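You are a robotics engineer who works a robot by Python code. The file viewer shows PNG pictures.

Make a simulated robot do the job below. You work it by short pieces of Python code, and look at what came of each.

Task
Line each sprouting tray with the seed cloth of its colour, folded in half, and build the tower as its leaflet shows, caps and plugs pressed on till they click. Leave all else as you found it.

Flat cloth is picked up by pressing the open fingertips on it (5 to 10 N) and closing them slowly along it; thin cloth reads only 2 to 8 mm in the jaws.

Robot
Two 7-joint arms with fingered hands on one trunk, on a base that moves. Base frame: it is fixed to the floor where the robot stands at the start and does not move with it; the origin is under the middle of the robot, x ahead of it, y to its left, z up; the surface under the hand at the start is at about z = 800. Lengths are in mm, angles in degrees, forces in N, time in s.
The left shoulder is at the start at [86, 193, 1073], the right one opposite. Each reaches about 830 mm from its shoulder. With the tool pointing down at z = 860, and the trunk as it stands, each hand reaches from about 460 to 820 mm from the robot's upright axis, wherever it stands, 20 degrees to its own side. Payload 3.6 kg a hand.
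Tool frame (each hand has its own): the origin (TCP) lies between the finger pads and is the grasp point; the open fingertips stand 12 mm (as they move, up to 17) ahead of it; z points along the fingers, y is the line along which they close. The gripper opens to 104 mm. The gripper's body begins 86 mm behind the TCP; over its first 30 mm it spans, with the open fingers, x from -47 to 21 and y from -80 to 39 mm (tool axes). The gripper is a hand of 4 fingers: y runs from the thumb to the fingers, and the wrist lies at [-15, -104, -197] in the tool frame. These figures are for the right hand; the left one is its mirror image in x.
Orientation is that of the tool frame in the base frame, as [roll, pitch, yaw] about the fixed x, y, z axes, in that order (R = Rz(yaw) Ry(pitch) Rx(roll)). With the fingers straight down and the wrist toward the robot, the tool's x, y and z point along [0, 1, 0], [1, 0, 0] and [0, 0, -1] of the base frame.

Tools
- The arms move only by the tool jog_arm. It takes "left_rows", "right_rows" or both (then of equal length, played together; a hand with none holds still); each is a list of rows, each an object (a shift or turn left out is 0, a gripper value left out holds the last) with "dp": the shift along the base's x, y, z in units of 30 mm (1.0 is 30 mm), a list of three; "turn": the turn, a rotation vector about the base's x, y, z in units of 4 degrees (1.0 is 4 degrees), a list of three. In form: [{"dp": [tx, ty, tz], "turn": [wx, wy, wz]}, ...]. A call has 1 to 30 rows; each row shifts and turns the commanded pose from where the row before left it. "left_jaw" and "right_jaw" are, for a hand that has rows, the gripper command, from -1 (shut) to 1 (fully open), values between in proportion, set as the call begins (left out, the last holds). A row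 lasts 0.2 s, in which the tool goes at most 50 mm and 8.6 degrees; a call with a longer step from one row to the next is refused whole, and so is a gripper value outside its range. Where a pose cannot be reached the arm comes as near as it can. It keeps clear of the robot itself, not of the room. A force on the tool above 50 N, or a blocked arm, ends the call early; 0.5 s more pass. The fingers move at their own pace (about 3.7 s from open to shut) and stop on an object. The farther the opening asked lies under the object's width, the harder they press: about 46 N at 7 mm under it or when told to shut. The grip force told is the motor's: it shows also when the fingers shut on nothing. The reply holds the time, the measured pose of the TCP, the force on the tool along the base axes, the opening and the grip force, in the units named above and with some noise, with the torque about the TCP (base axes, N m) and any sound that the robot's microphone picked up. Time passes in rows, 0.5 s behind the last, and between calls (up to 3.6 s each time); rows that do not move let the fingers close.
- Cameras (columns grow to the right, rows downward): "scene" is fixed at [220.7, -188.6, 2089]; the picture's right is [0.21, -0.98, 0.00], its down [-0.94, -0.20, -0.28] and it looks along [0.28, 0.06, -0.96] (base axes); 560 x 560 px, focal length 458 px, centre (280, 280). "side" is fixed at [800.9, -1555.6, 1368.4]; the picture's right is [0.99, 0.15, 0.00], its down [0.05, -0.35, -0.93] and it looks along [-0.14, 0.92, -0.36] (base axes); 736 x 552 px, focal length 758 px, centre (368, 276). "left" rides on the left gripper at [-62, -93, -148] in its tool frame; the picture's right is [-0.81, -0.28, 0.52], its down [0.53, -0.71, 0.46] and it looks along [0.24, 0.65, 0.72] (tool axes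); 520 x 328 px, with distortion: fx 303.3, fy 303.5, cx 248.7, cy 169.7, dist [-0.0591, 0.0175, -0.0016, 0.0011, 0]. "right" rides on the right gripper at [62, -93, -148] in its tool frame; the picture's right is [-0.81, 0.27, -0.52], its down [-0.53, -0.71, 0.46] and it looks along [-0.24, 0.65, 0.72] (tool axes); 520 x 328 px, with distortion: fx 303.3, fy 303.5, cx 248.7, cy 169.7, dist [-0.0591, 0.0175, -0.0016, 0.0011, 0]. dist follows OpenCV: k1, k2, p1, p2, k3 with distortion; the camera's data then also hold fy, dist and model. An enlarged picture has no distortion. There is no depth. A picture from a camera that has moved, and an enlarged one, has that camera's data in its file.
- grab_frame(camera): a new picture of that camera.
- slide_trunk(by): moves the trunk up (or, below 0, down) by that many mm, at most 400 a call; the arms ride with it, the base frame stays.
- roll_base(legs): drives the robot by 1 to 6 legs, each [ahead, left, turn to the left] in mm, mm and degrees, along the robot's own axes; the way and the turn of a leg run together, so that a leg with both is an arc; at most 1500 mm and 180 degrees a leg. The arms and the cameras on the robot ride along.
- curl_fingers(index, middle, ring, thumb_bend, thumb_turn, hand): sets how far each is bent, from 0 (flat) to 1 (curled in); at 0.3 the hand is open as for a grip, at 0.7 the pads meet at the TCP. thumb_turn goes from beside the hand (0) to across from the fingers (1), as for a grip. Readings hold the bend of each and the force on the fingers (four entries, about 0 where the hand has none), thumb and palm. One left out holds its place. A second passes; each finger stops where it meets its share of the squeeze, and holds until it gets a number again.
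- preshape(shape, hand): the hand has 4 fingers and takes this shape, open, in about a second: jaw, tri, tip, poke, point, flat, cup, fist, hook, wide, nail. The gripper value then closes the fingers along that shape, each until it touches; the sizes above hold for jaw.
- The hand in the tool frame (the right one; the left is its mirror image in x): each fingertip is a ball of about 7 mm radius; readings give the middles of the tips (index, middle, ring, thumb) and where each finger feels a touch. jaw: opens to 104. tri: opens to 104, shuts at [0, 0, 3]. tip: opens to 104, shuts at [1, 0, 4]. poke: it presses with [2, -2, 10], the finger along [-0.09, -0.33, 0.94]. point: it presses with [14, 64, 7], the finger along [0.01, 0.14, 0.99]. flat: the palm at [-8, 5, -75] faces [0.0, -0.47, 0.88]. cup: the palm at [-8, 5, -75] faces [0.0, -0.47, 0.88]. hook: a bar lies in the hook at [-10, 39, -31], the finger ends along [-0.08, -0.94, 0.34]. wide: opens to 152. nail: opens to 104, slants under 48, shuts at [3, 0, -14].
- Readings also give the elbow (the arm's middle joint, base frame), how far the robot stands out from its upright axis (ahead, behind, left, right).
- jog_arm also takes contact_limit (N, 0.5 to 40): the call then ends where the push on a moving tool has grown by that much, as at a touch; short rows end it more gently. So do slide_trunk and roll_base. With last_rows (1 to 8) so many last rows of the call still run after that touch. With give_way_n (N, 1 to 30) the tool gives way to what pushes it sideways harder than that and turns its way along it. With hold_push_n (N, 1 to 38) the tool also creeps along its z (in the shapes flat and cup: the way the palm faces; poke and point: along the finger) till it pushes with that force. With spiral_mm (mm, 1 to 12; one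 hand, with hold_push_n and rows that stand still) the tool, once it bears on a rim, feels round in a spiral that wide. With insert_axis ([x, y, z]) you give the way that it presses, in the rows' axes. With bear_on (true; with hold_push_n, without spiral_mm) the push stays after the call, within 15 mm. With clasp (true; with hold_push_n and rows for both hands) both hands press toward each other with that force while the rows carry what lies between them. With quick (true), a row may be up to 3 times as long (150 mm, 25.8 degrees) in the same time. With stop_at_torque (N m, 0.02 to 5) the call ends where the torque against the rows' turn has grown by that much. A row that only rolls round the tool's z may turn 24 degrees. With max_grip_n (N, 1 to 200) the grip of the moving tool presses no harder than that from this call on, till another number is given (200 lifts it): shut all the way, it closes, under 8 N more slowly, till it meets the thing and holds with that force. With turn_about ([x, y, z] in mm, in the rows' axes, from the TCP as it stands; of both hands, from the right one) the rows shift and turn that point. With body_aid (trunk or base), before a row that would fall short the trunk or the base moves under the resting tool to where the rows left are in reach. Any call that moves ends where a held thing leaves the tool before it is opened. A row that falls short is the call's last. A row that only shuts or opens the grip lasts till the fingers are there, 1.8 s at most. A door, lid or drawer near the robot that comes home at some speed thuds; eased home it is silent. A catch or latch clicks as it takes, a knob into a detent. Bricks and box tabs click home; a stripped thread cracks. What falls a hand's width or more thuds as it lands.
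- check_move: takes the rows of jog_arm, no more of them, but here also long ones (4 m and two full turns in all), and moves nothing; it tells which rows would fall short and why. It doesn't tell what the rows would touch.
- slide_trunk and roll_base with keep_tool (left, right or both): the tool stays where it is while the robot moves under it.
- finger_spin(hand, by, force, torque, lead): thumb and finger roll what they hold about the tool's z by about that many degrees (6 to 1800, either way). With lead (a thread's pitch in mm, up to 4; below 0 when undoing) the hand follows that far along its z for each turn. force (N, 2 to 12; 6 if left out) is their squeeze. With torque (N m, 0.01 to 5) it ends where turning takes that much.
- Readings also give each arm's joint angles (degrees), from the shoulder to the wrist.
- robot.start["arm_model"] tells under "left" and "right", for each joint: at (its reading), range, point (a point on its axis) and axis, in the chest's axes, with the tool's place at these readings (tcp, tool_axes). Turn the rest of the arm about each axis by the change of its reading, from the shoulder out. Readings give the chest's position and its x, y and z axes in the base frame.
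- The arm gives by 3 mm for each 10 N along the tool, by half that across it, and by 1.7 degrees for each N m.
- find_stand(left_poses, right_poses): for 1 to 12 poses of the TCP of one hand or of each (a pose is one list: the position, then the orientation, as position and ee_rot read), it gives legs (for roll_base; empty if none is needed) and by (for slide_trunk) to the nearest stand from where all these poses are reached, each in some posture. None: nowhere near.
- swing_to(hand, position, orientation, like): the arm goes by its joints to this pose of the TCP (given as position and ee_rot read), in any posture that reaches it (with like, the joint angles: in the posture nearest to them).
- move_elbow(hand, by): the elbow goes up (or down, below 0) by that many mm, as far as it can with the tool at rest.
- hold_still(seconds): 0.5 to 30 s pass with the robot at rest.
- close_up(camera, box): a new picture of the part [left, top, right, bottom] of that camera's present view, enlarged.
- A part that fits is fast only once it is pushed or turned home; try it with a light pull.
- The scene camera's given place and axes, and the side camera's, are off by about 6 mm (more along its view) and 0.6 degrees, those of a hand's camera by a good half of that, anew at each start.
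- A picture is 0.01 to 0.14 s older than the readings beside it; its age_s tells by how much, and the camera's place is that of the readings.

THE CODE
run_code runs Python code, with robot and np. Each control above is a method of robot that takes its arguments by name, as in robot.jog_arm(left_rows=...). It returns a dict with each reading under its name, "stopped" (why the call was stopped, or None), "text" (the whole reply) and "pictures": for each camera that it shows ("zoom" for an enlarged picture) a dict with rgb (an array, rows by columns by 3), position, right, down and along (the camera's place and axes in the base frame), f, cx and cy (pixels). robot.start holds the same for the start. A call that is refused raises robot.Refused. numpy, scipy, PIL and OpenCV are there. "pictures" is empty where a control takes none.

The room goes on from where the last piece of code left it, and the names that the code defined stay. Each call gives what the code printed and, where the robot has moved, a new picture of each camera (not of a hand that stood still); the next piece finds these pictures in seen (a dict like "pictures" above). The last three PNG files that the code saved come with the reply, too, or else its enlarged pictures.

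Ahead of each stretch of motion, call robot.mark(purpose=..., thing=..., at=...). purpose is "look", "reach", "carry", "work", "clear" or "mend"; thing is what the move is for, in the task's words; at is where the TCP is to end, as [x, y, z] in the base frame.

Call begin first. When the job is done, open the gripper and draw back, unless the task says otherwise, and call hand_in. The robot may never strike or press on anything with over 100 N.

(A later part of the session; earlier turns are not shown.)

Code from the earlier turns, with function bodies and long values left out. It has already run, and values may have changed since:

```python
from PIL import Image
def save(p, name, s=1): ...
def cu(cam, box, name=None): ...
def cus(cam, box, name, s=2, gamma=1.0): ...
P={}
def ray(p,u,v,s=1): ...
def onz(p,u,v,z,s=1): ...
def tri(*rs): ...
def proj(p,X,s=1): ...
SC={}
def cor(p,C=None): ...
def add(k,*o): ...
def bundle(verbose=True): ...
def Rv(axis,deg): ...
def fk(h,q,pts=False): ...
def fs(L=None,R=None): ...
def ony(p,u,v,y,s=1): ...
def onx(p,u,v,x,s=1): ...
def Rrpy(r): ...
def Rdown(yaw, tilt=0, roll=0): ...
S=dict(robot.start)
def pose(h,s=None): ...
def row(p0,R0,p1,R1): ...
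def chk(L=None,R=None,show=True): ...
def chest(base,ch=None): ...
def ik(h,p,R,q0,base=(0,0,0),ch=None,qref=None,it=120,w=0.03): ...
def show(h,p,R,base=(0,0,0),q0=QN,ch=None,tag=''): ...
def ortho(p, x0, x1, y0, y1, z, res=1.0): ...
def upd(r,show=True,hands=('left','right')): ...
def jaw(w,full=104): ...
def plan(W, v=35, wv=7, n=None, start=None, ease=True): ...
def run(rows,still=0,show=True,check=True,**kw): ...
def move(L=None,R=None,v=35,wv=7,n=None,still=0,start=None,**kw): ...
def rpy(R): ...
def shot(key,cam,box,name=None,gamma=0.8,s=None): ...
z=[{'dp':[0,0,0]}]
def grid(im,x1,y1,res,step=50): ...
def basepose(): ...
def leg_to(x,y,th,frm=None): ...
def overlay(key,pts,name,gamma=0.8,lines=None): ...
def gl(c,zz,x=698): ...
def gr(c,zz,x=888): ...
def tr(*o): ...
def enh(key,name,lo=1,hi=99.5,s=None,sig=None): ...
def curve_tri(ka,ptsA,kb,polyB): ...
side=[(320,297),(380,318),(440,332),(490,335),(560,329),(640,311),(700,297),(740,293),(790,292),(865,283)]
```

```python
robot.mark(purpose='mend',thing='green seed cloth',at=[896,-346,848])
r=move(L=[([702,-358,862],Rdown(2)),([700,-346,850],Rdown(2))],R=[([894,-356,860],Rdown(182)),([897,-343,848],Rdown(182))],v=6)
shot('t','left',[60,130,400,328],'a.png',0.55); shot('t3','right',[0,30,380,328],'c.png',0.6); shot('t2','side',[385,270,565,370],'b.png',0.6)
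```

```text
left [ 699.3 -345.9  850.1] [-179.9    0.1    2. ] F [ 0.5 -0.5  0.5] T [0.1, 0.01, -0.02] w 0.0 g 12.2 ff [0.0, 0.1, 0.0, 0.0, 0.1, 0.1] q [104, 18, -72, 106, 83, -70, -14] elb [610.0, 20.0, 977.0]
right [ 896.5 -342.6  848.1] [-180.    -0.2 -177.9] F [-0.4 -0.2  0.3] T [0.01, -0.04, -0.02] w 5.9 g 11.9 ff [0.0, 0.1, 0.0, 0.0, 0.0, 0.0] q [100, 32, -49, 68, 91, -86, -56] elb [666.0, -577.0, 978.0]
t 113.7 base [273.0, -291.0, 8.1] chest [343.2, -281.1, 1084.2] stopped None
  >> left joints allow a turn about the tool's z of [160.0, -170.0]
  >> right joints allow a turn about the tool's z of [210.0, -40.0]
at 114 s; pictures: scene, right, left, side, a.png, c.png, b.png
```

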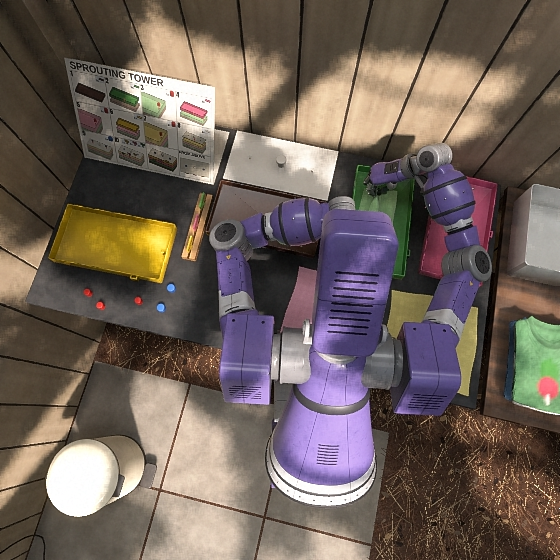

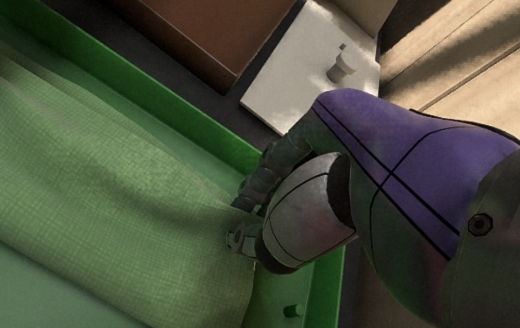

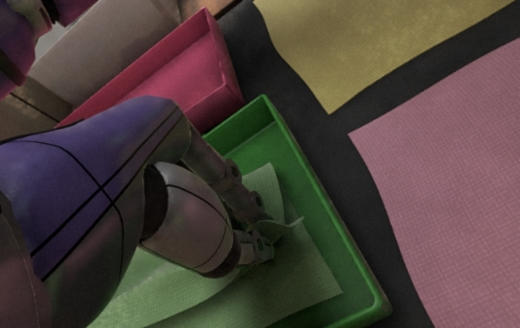

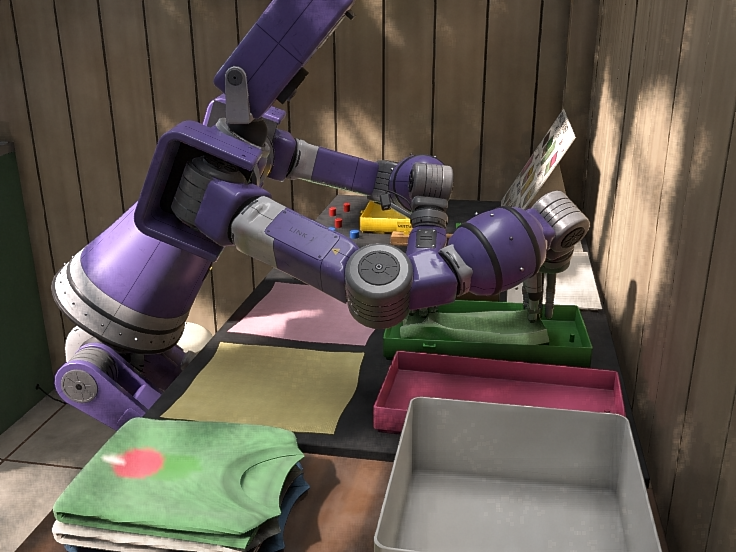

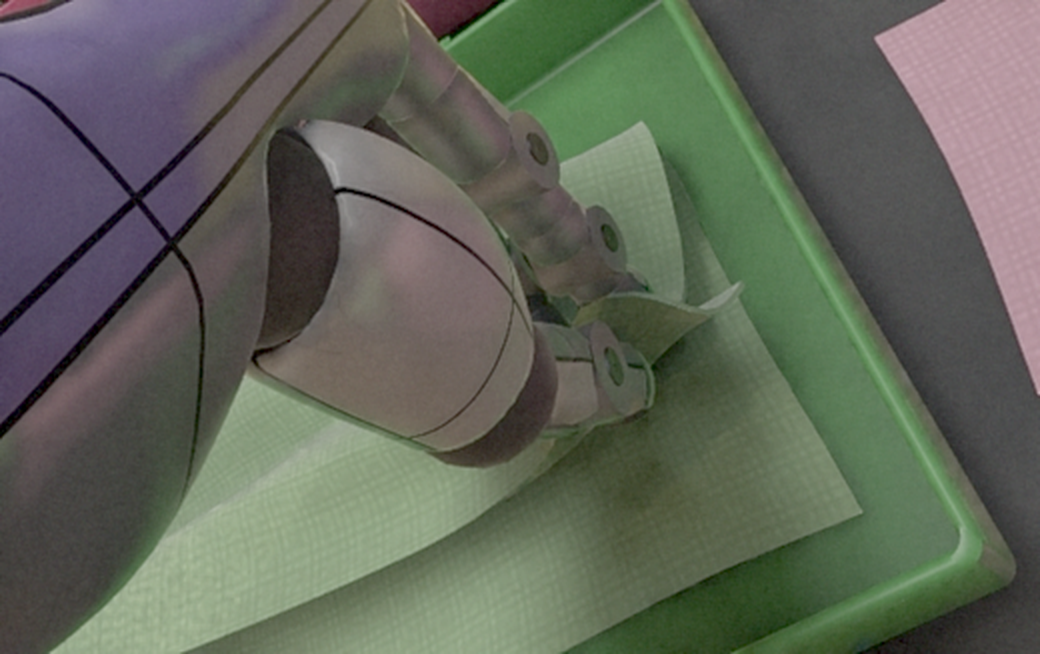

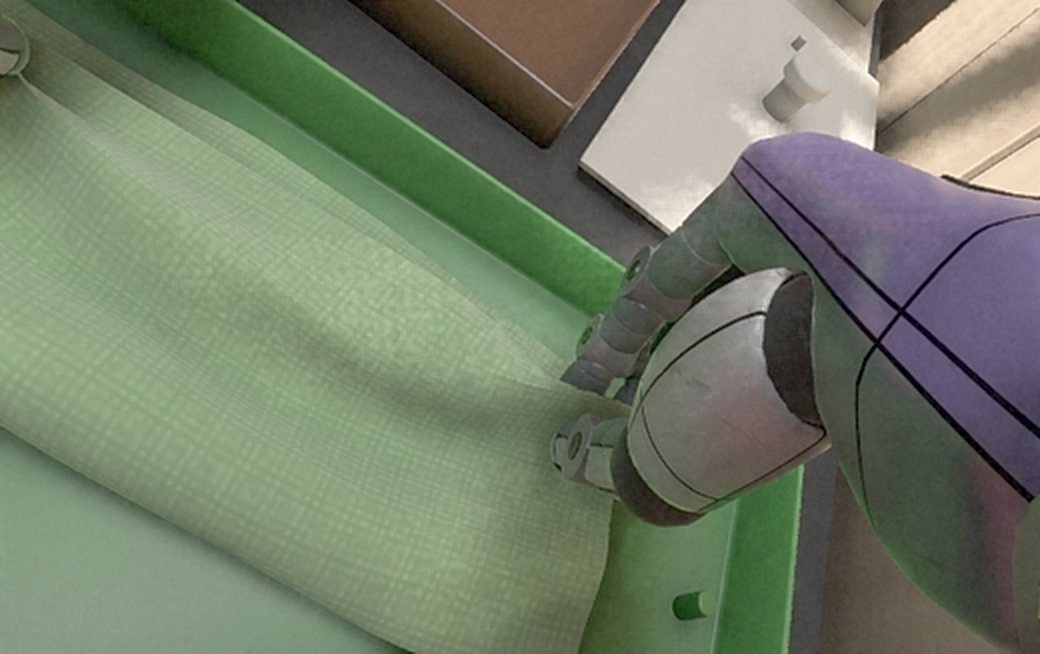

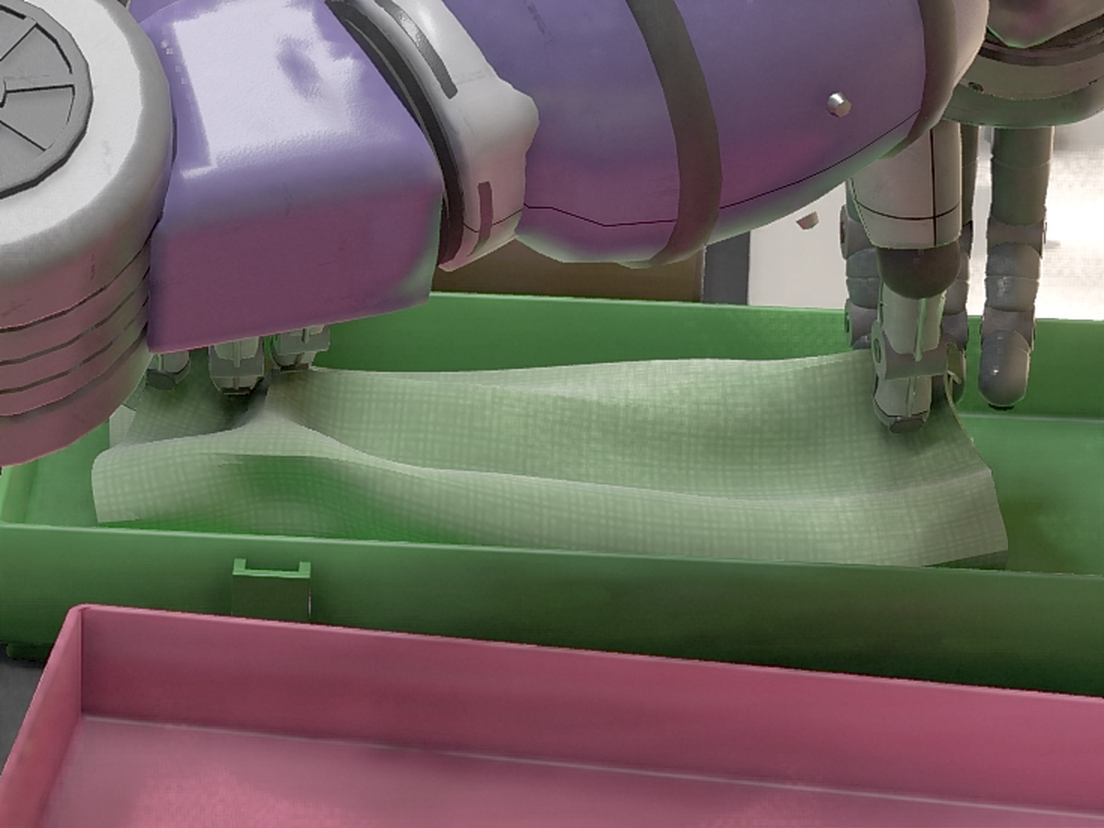

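```python
side=[(310,367),(400,372),(480,371),(560,366),(640,360),(720,359),(800,357),(868,350)]
curve_tri('t',[(540,455),(450,540),(340,590),(200,650)],'t2',side)
print(tr(('t',643,123),('t2',93,465)))
for zz in (815,825): print([onz(cor(P['t3']),*uv,zz,2).round() for uv in [(0,428),(200,535),(400,645)]])
print(onz(cor(P['t']),862,512,812,2))
```

```text
(540, 455) (array([ 728.1, -330.1,  836.7]), array([2.4, 2.4])) [310. 367.]
(450, 540) (array([ 752.9, -323.3,  835. ]), array([0.1, 0.1])) [391. 371.]
(340, 590) (array([ 782.3, -323.5,  837.4]), array([0., 0.])) [494. 370.]
(200, 650) (array([ 820.5, -323.6,  842.8]), array([0., 0.])) [630. 361.]
(array([ 676.6, -396.1,  833.6]), array([1.1, 1.1]))
[array([ 778., -405.,  815.]), array([ 825., -406.,  815.]), array([ 880., -407.,  815.])]
[array([ 781., -407.,  825.]), array([ 826., -407.,  825.]), array([ 878., -409.,  825.])]
[ 672.6 -300.3  812. ]
at 114 s; pictures: none, as the robot has not moved
```

```python
shot('t','left',[150,240,290,328]); enh('t','a.png',sig=60)
shot('t3','right',[40,70,180,158]); enh('t3','b.png',sig=60)
shot('t5','left',[220,190,330,260]); enh('t5','c.png',sig=60)
```

```text
at 114 s; pictures: a.png, b.png, c.png
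```

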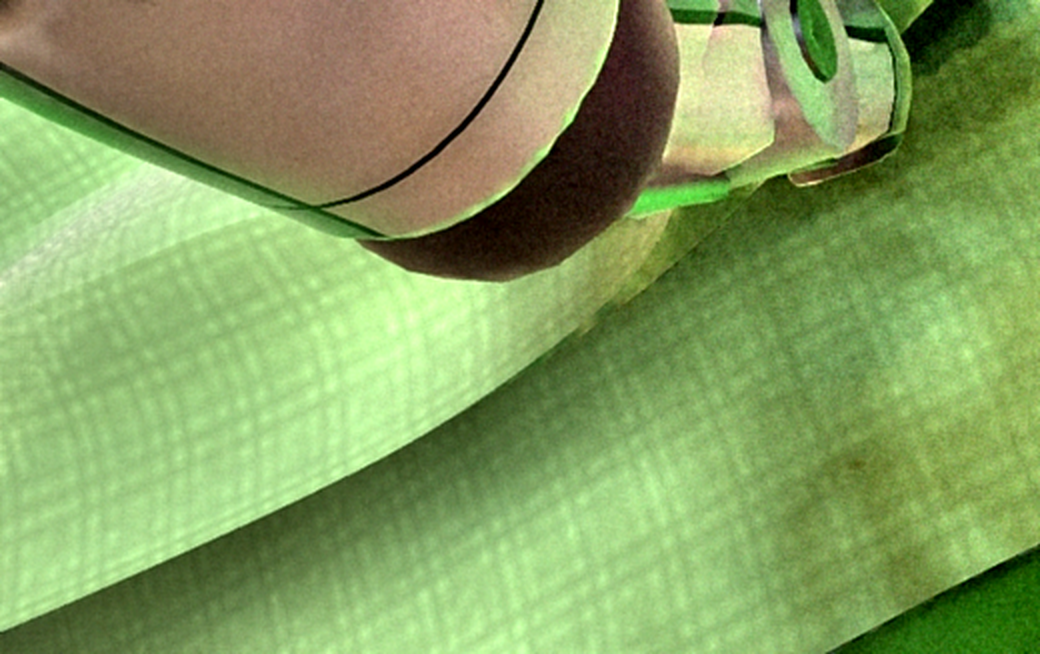

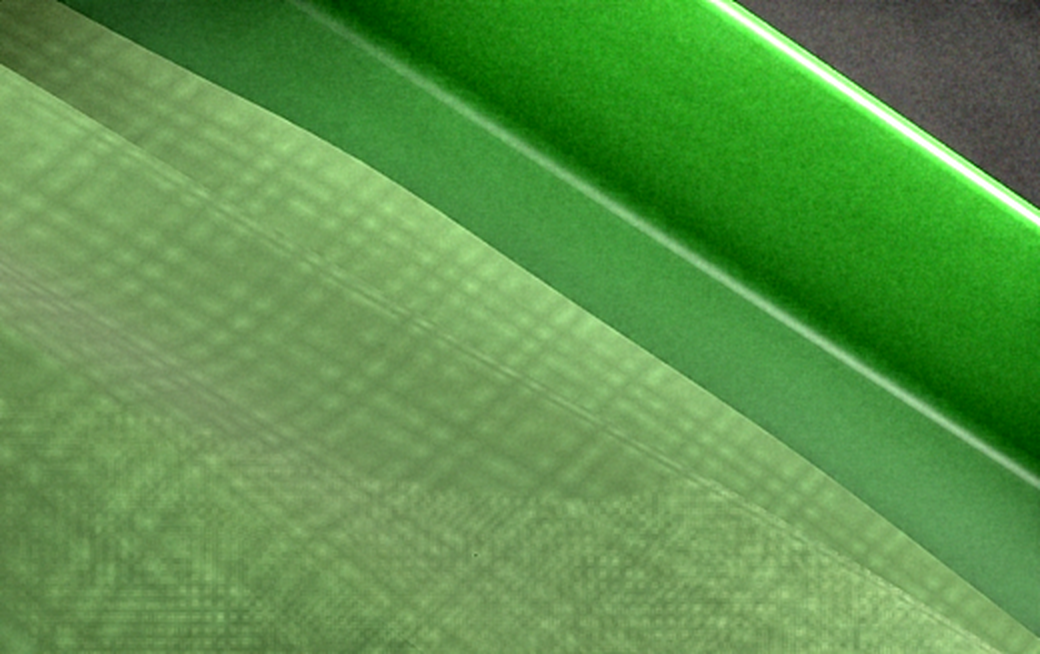

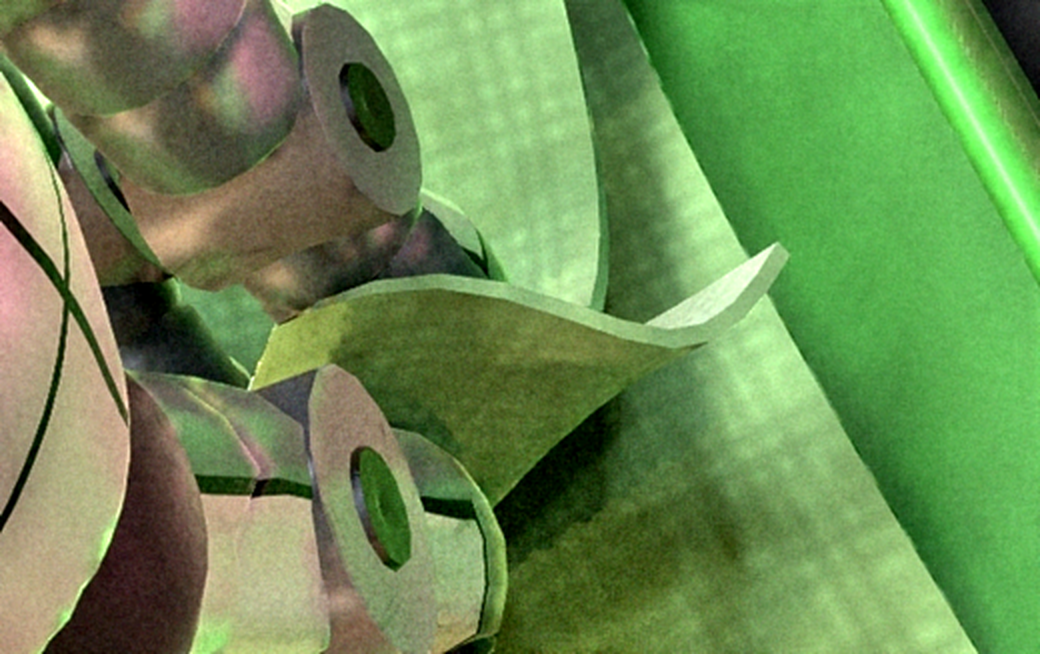

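```python
robot.mark(purpose='mend',thing='green seed cloth',at=[894,-352,880])
r=move(L=[([701,-358,872],Rdown(2))],R=[([893,-352,882],Rdown(182))],v=8,show=False)
r=upd(robot.jog_arm(right_rows=z*8,right_jaw=jaw(50)))
shot('t','left',[60,130,400,328],'a.png',0.55); shot('t3','right',[0,30,380,328],'c.png',0.6); shot('t2','side',[385,270,565,370],'b.png',0.6)
```

```text
left [ 700.8 -357.5  871.8] [-179.9    0.1    2. ] F [-0.3  0.   0.2] T [0.03, -0.04, 0.01] w 0.0 g 11.8 ff [0.1, 0.0, 0.1, 0.1, 0.0, 0.0] q [106, 15, -71, 104, 84, -72, -12] elb [618.0, 8.0, 989.0]
right [ 892.9 -352.2  881.6] [ 179.9   -0.1 -178.4] F [ 0.  -0.1  0.1] T [0.01, 0.0, 0.0] w 48.2 g 0.0 ff [0.0, 0.0, 0.1, 0.0, 0.1, 0.0] q [102, 33, -47, 70, 92, -89, -53] elb [667.0, -585.0, 991.0]
t 118.2 base [273.0, -291.0, 8.1] chest [343.2, -281.2, 1084.2] stopped None
  >> left_mean force [-0.15, -0.2, 0.2]
  >> right_mean force [-0.1, -0.17, 0.11]
  >> right joints allow a turn about the tool's z of [220.0, -50.0]
at 118 s; pictures: scene, right, left, side, a.png, c.png, b.png
```

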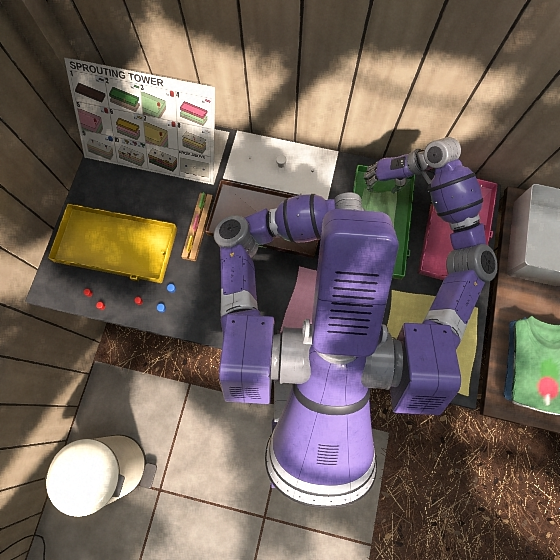

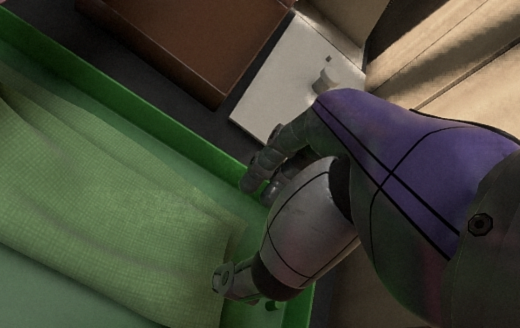

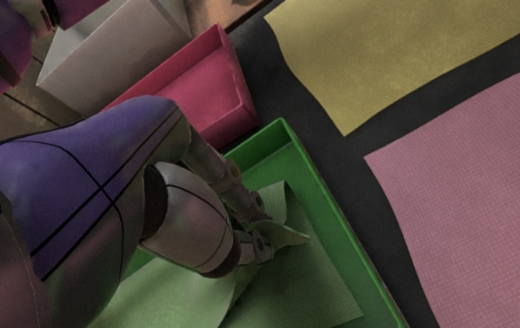

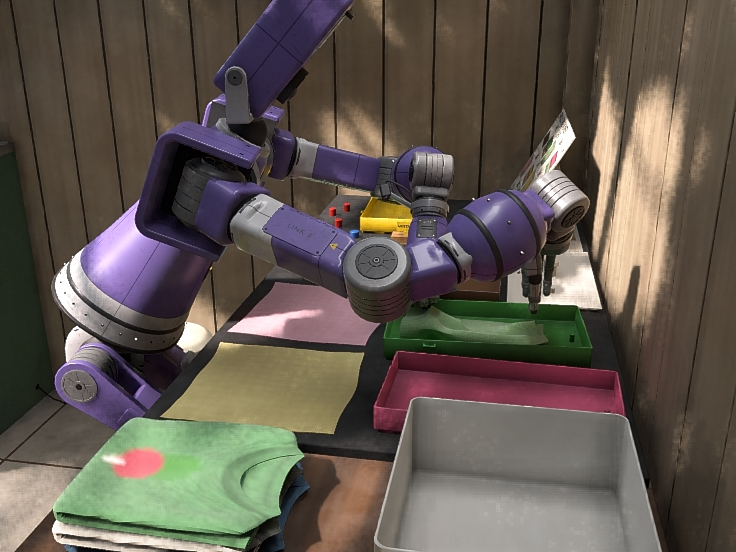

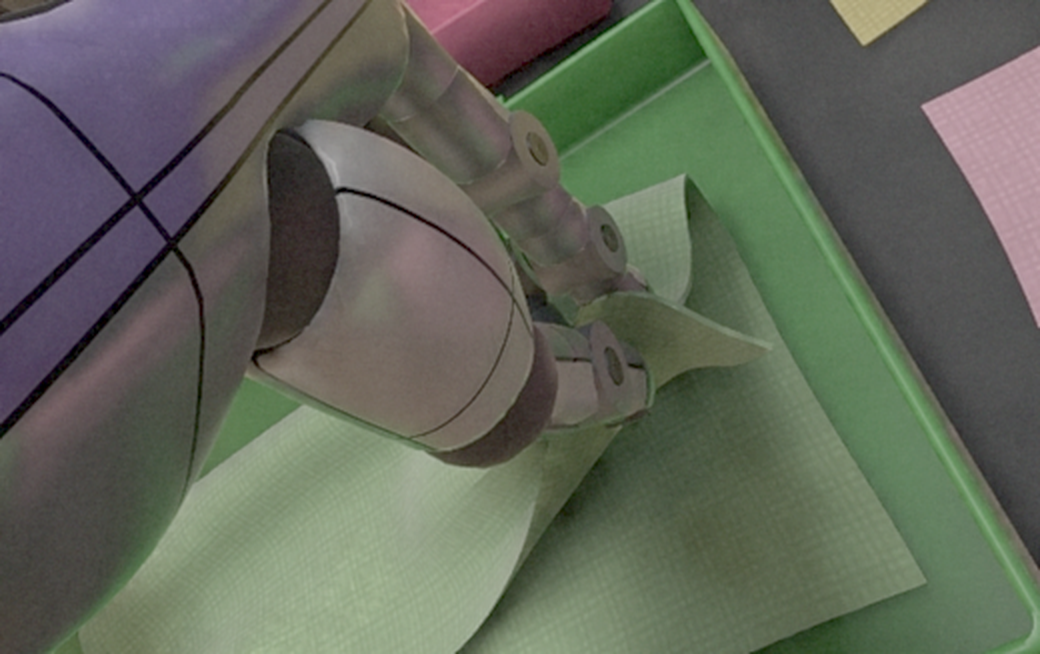

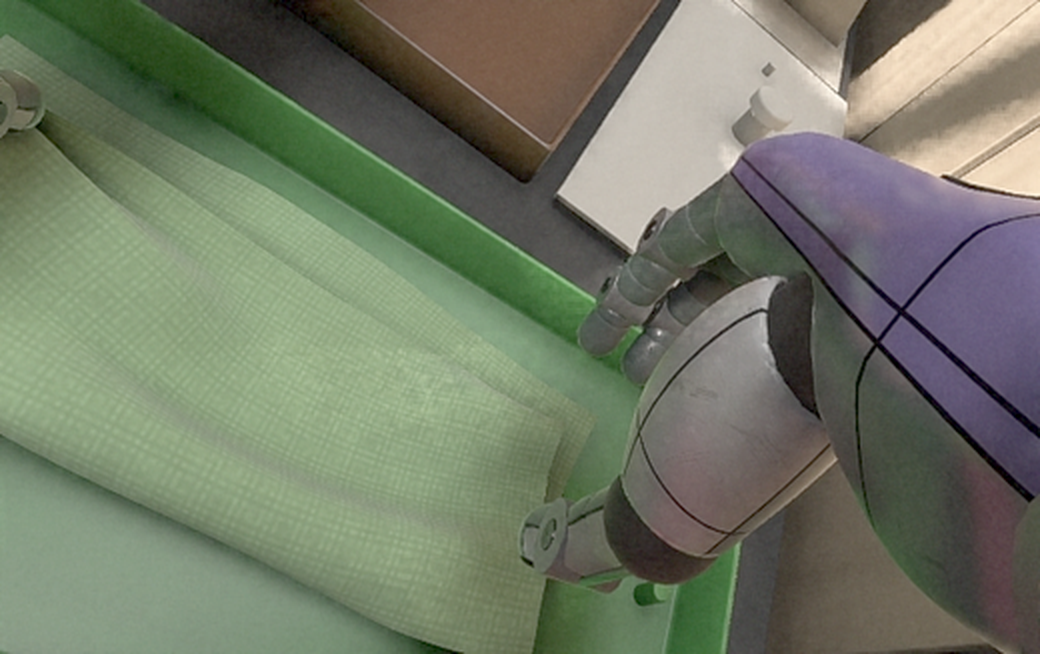

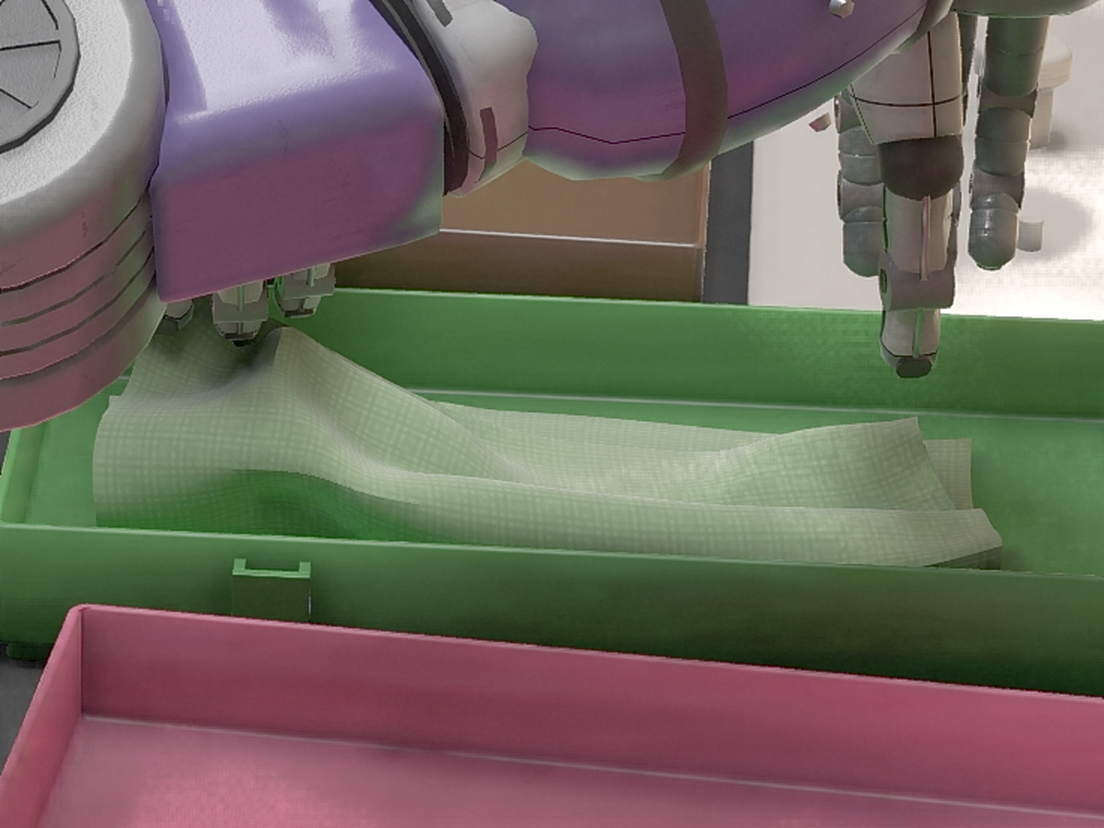

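```python
robot.mark(purpose='mend',thing='green seed cloth',at=[700,-356,836])
r=move(L=[([699,-348,850],Rdown(2)),([699,-358,835],Rdown(2))],v=8,show=False)
r=upd(robot.jog_arm(left_rows=z*6,left_jaw=jaw(36)),show=False)
r=move(L=[([699,-362,868],Rdown(2)),([700,-395,872],Rdown(2))],R=[([890,-372,880],Rdown(182)),([886,-393,872],Rdown(182))],v=12,right_jaw=jaw(36))
shot('t','left',[150,130,400,328],'a.png',0.55); shot('t3','right',[0,60,380,328],'c.png',0.6); shot('t2','side',[385,270,565,370],'b.png',0.6)
shot('t7','scene',[352,165,422,235])
```

```text
left [ 700.1 -395.2  872. ] [180.   -0.3   1.9] F [0.2 0.  0.2] T [0.02, 0.03, -0.01] w 36.5 g 0.0 ff [0.0, 0.0, 0.0, 0.0, 0.0, 0.0] q [107, 9, -72, 100, 82, -70, -10] elb [627.1, -24.0, 991.0]
right [ 886.5 -392.8  872.3] [ 179.9   -0.1 -178. ] F [-0.2 -0.1  0.4] T [-0.02, -0.04, -0.02] w 36.5 g 0.0 ff [0.1, 0.1, 0.1, 0.0, 0.1, 0.0] q [100, 39, -47, 72, 95, -90, -57] elb [652.0, -612.0, 989.0]
t 124.1 base [273.0, -291.0, 8.1] chest [343.0, -281.3, 1085.1] stopped None
  >> left joints allow a turn about the tool's z of [100.0, -140.0]
  >> right joints allow a turn about the tool's z of [240.0, -50.0]
at 124 s; pictures: scene, right, left, side, a.png, c.png, b.png
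```

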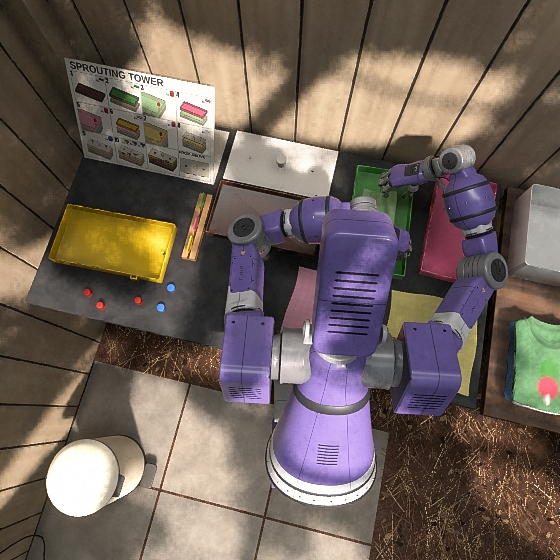

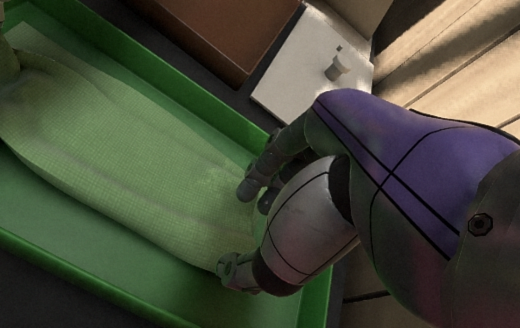

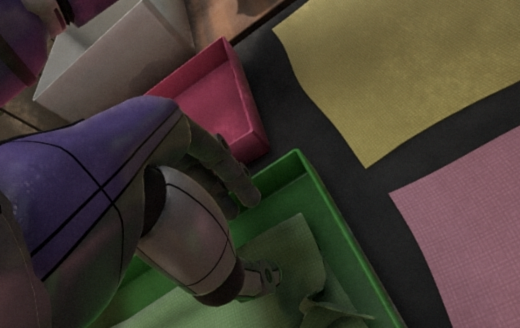

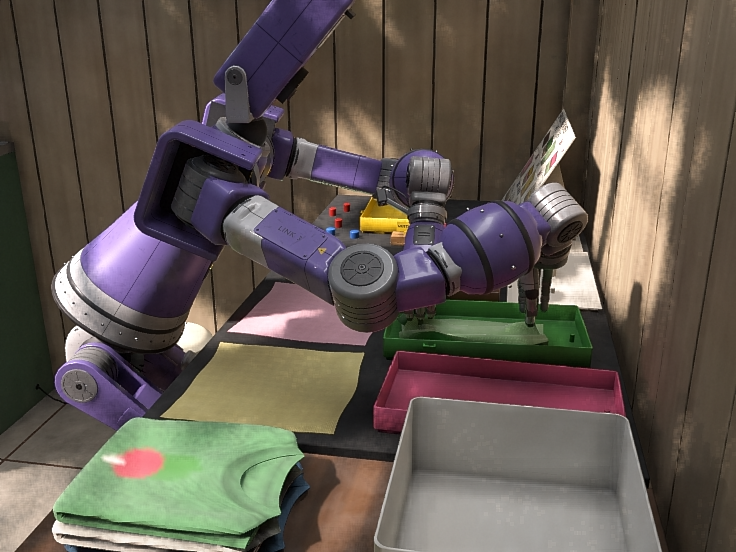

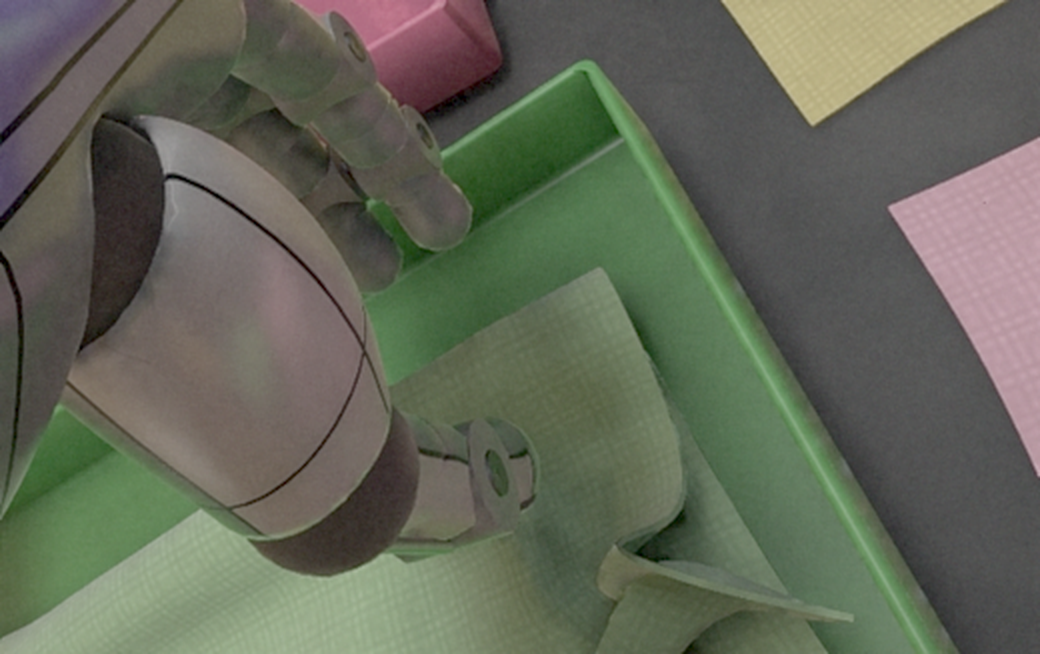

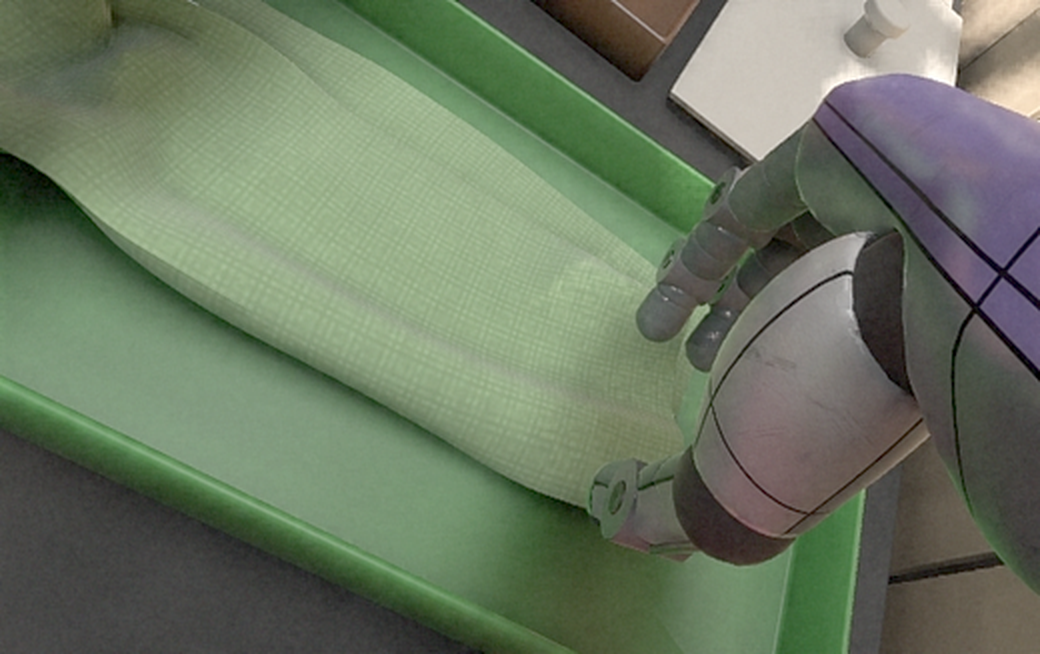

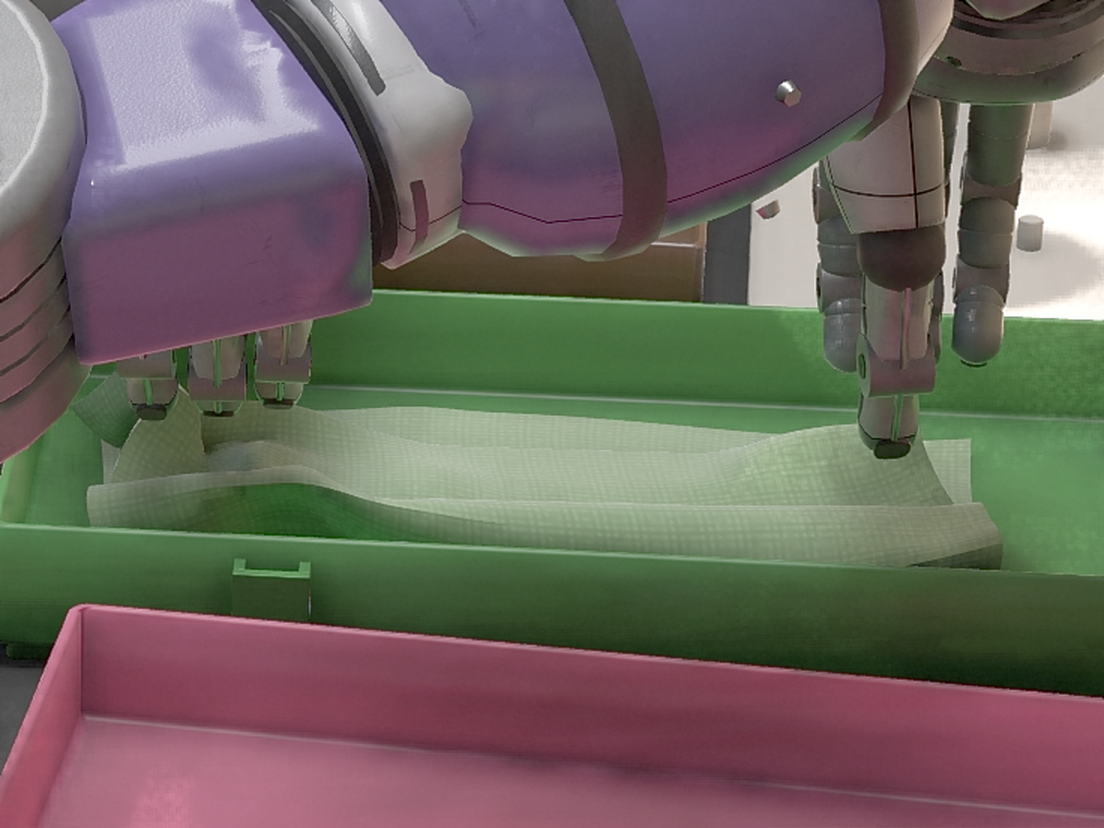

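```python
print(tr(('t',600,268),('t2',88,492)), tr(('t',853,619),('t2',73,406)))
curve_tri('t',[(500,320),(400,380),(200,512),(10,635)],'t2',[(88,487),(170,478),(250,483),(310,484),(380,500),(450,502),(600,503),(900,504)])
for zz in (815,825): print([onz(cor(P['t3']),*uv,zz,2).round() for uv in [(0,150),(150,265),(350,385),(590,508)]])
im=ortho(P['t7'],800,980,-460,-270,818,0.25); Image.fromarray(grid((255*(im/255.)**0.6).astype(np.uint8),980,-270,0.25,25)).save('a.png')
```

```text
(array([ 677. , -410.4,  832. ]), array([1.2, 1.2])) (array([ 663.5, -332.2,  822.4]), array([1., 1.]))
(500, 320) (array([ 702.8, -408.5,  836.6]), array([0., 0.])) [188. 479.]
(400, 380) (array([ 730.7, -407.4,  836.7]), array([0., 0.])) [291. 484.]
(200, 512) (array([ 795.3, -403.9,  833.9]), array([0., 0.])) [532. 503.]
(10, 635) (array([ 860.9, -398.3,  835.4]), array([0.2, 0.2])) [779. 504.]
[array([ 714., -401.,  815.]), array([ 759., -407.,  815.]), array([ 818., -408.,  815.]), array([ 898., -403.,  815.])]
[array([ 720., -405.,  825.]), array([ 762., -411.,  825.]), array([ 819., -411.,  825.]), array([ 895., -407.,  825.])]
at 124 s; pictures: a.png
```

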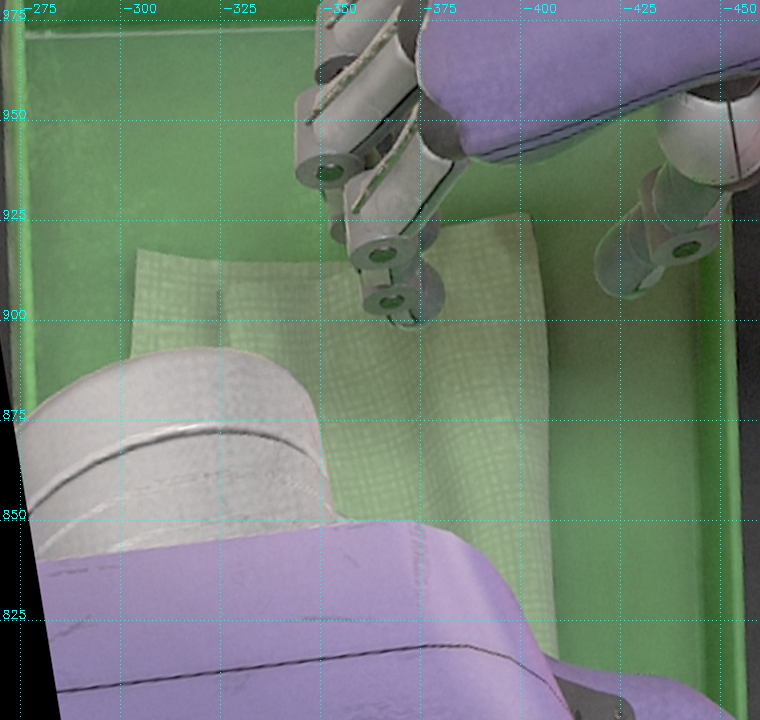

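```python
robot.mark(purpose='mend',thing='green seed cloth',at=[888,-393,826])
r=move(L=[([702,-399,845],Rdown(2)),([702,-399,826],Rdown(2))],R=[([888,-393,845],Rdown(182)),([888,-393,826],Rdown(182))],v=10,left_jaw=jaw(33),right_jaw=jaw(33))
r=upd(robot.jog_arm(left_rows=z*8,right_rows=z*8,left_jaw=jaw(1),right_jaw=jaw(1),max_grip_n=10))
print(S['left_fingertips'],S['right_fingertips'])
shot('t','left',[150,130,400,328],'a.png',0.55); shot('t3','right',[130,130,380,328],'c.png',0.6); shot('t2','side',[385,280,565,370],'b.png',0.6)
```

```text
left [ 702.2 -398.9  825.6] [179.8   0.2   1.9] F [-0.1 -0.1  0.3] T [0.04, -0.02, 0.0] w 34.7 g 0.1 ff [0.0, 0.0, 0.0, 0.0, 0.1, 0.1] q [103, 9, -76, 98, 79, -66, -12] elb [621.0, -25.0, 969.0]
right [ 887.7 -392.5  825.7] [ 179.9    0.4 -178. ] F [-0.5 -0.3  0.3] T [0.02, -0.08, -0.03] w 33.4 g 0.1 ff [0.1, 0.0, 0.0, 0.0, 0.0, 0.1] q [96, 39, -47, 71, 93, -85, -60] elb [645.0, -612.0, 968.0]
t 125.9 base [273.0, -291.0, 8.1] chest [343.2, -281.2, 1084.5] stopped None
  >> left joints allow a turn about the tool's z of [90.0, -140.0]
  >> right joints allow a turn about the tool's z of [120.0, -60.0]
left [ 702.1 -398.7  826.6] [179.8   0.2   1.9] F [0.5 0.2 2.6] T [0.08, 0.0, -0.01] w 0.0 g 9.5 ff [0.0, 0.0, 0.1, 0.0, 0.1, 0.0] q [104, 9, -76, 98, 79, -66, -12] elb [621.0, -25.0, 970.0]
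right [ 887.4 -392.6  826.3] [ 179.9    0.4 -178. ] F [-0.9 -0.4  1.5] T [0.02, -0.04, -0.01] w 0.0 g 9.6 ff [0.0, 0.0, 0.0, 0.0, 0.0, 0.1] q [96, 39, -47, 72, 93, -85, -60] elb [645.0, -612.0, 968.0]
t 129.6 base [273.0, -291.0, 8.1] chest [342.9, -281.1, 1084.5] stopped None
  >> left_mean force [0.29, -0.05, 1.5]
  >> right_mean force [-0.54, -0.22, 1.18]
  >> left joints allow a turn about the tool's z of [90.0, -140.0]
  >> right joints allow a turn about the tool's z of [120.0, -60.0]
[[-7.0, 1.5, 4.4], [11.9, 2.7, 5.4], [26.5, 0.5, -0.4], [0.4, -11.4, 4.0]] [[7.9, 3.6, 4.9], [-10.8, 2.6, 3.8], [-28.1, -1.1, 0.3], [0.0, -8.7, 4.7]]
at 130 s; pictures: scene, right, left, side, a.png, c.png, b.png
```

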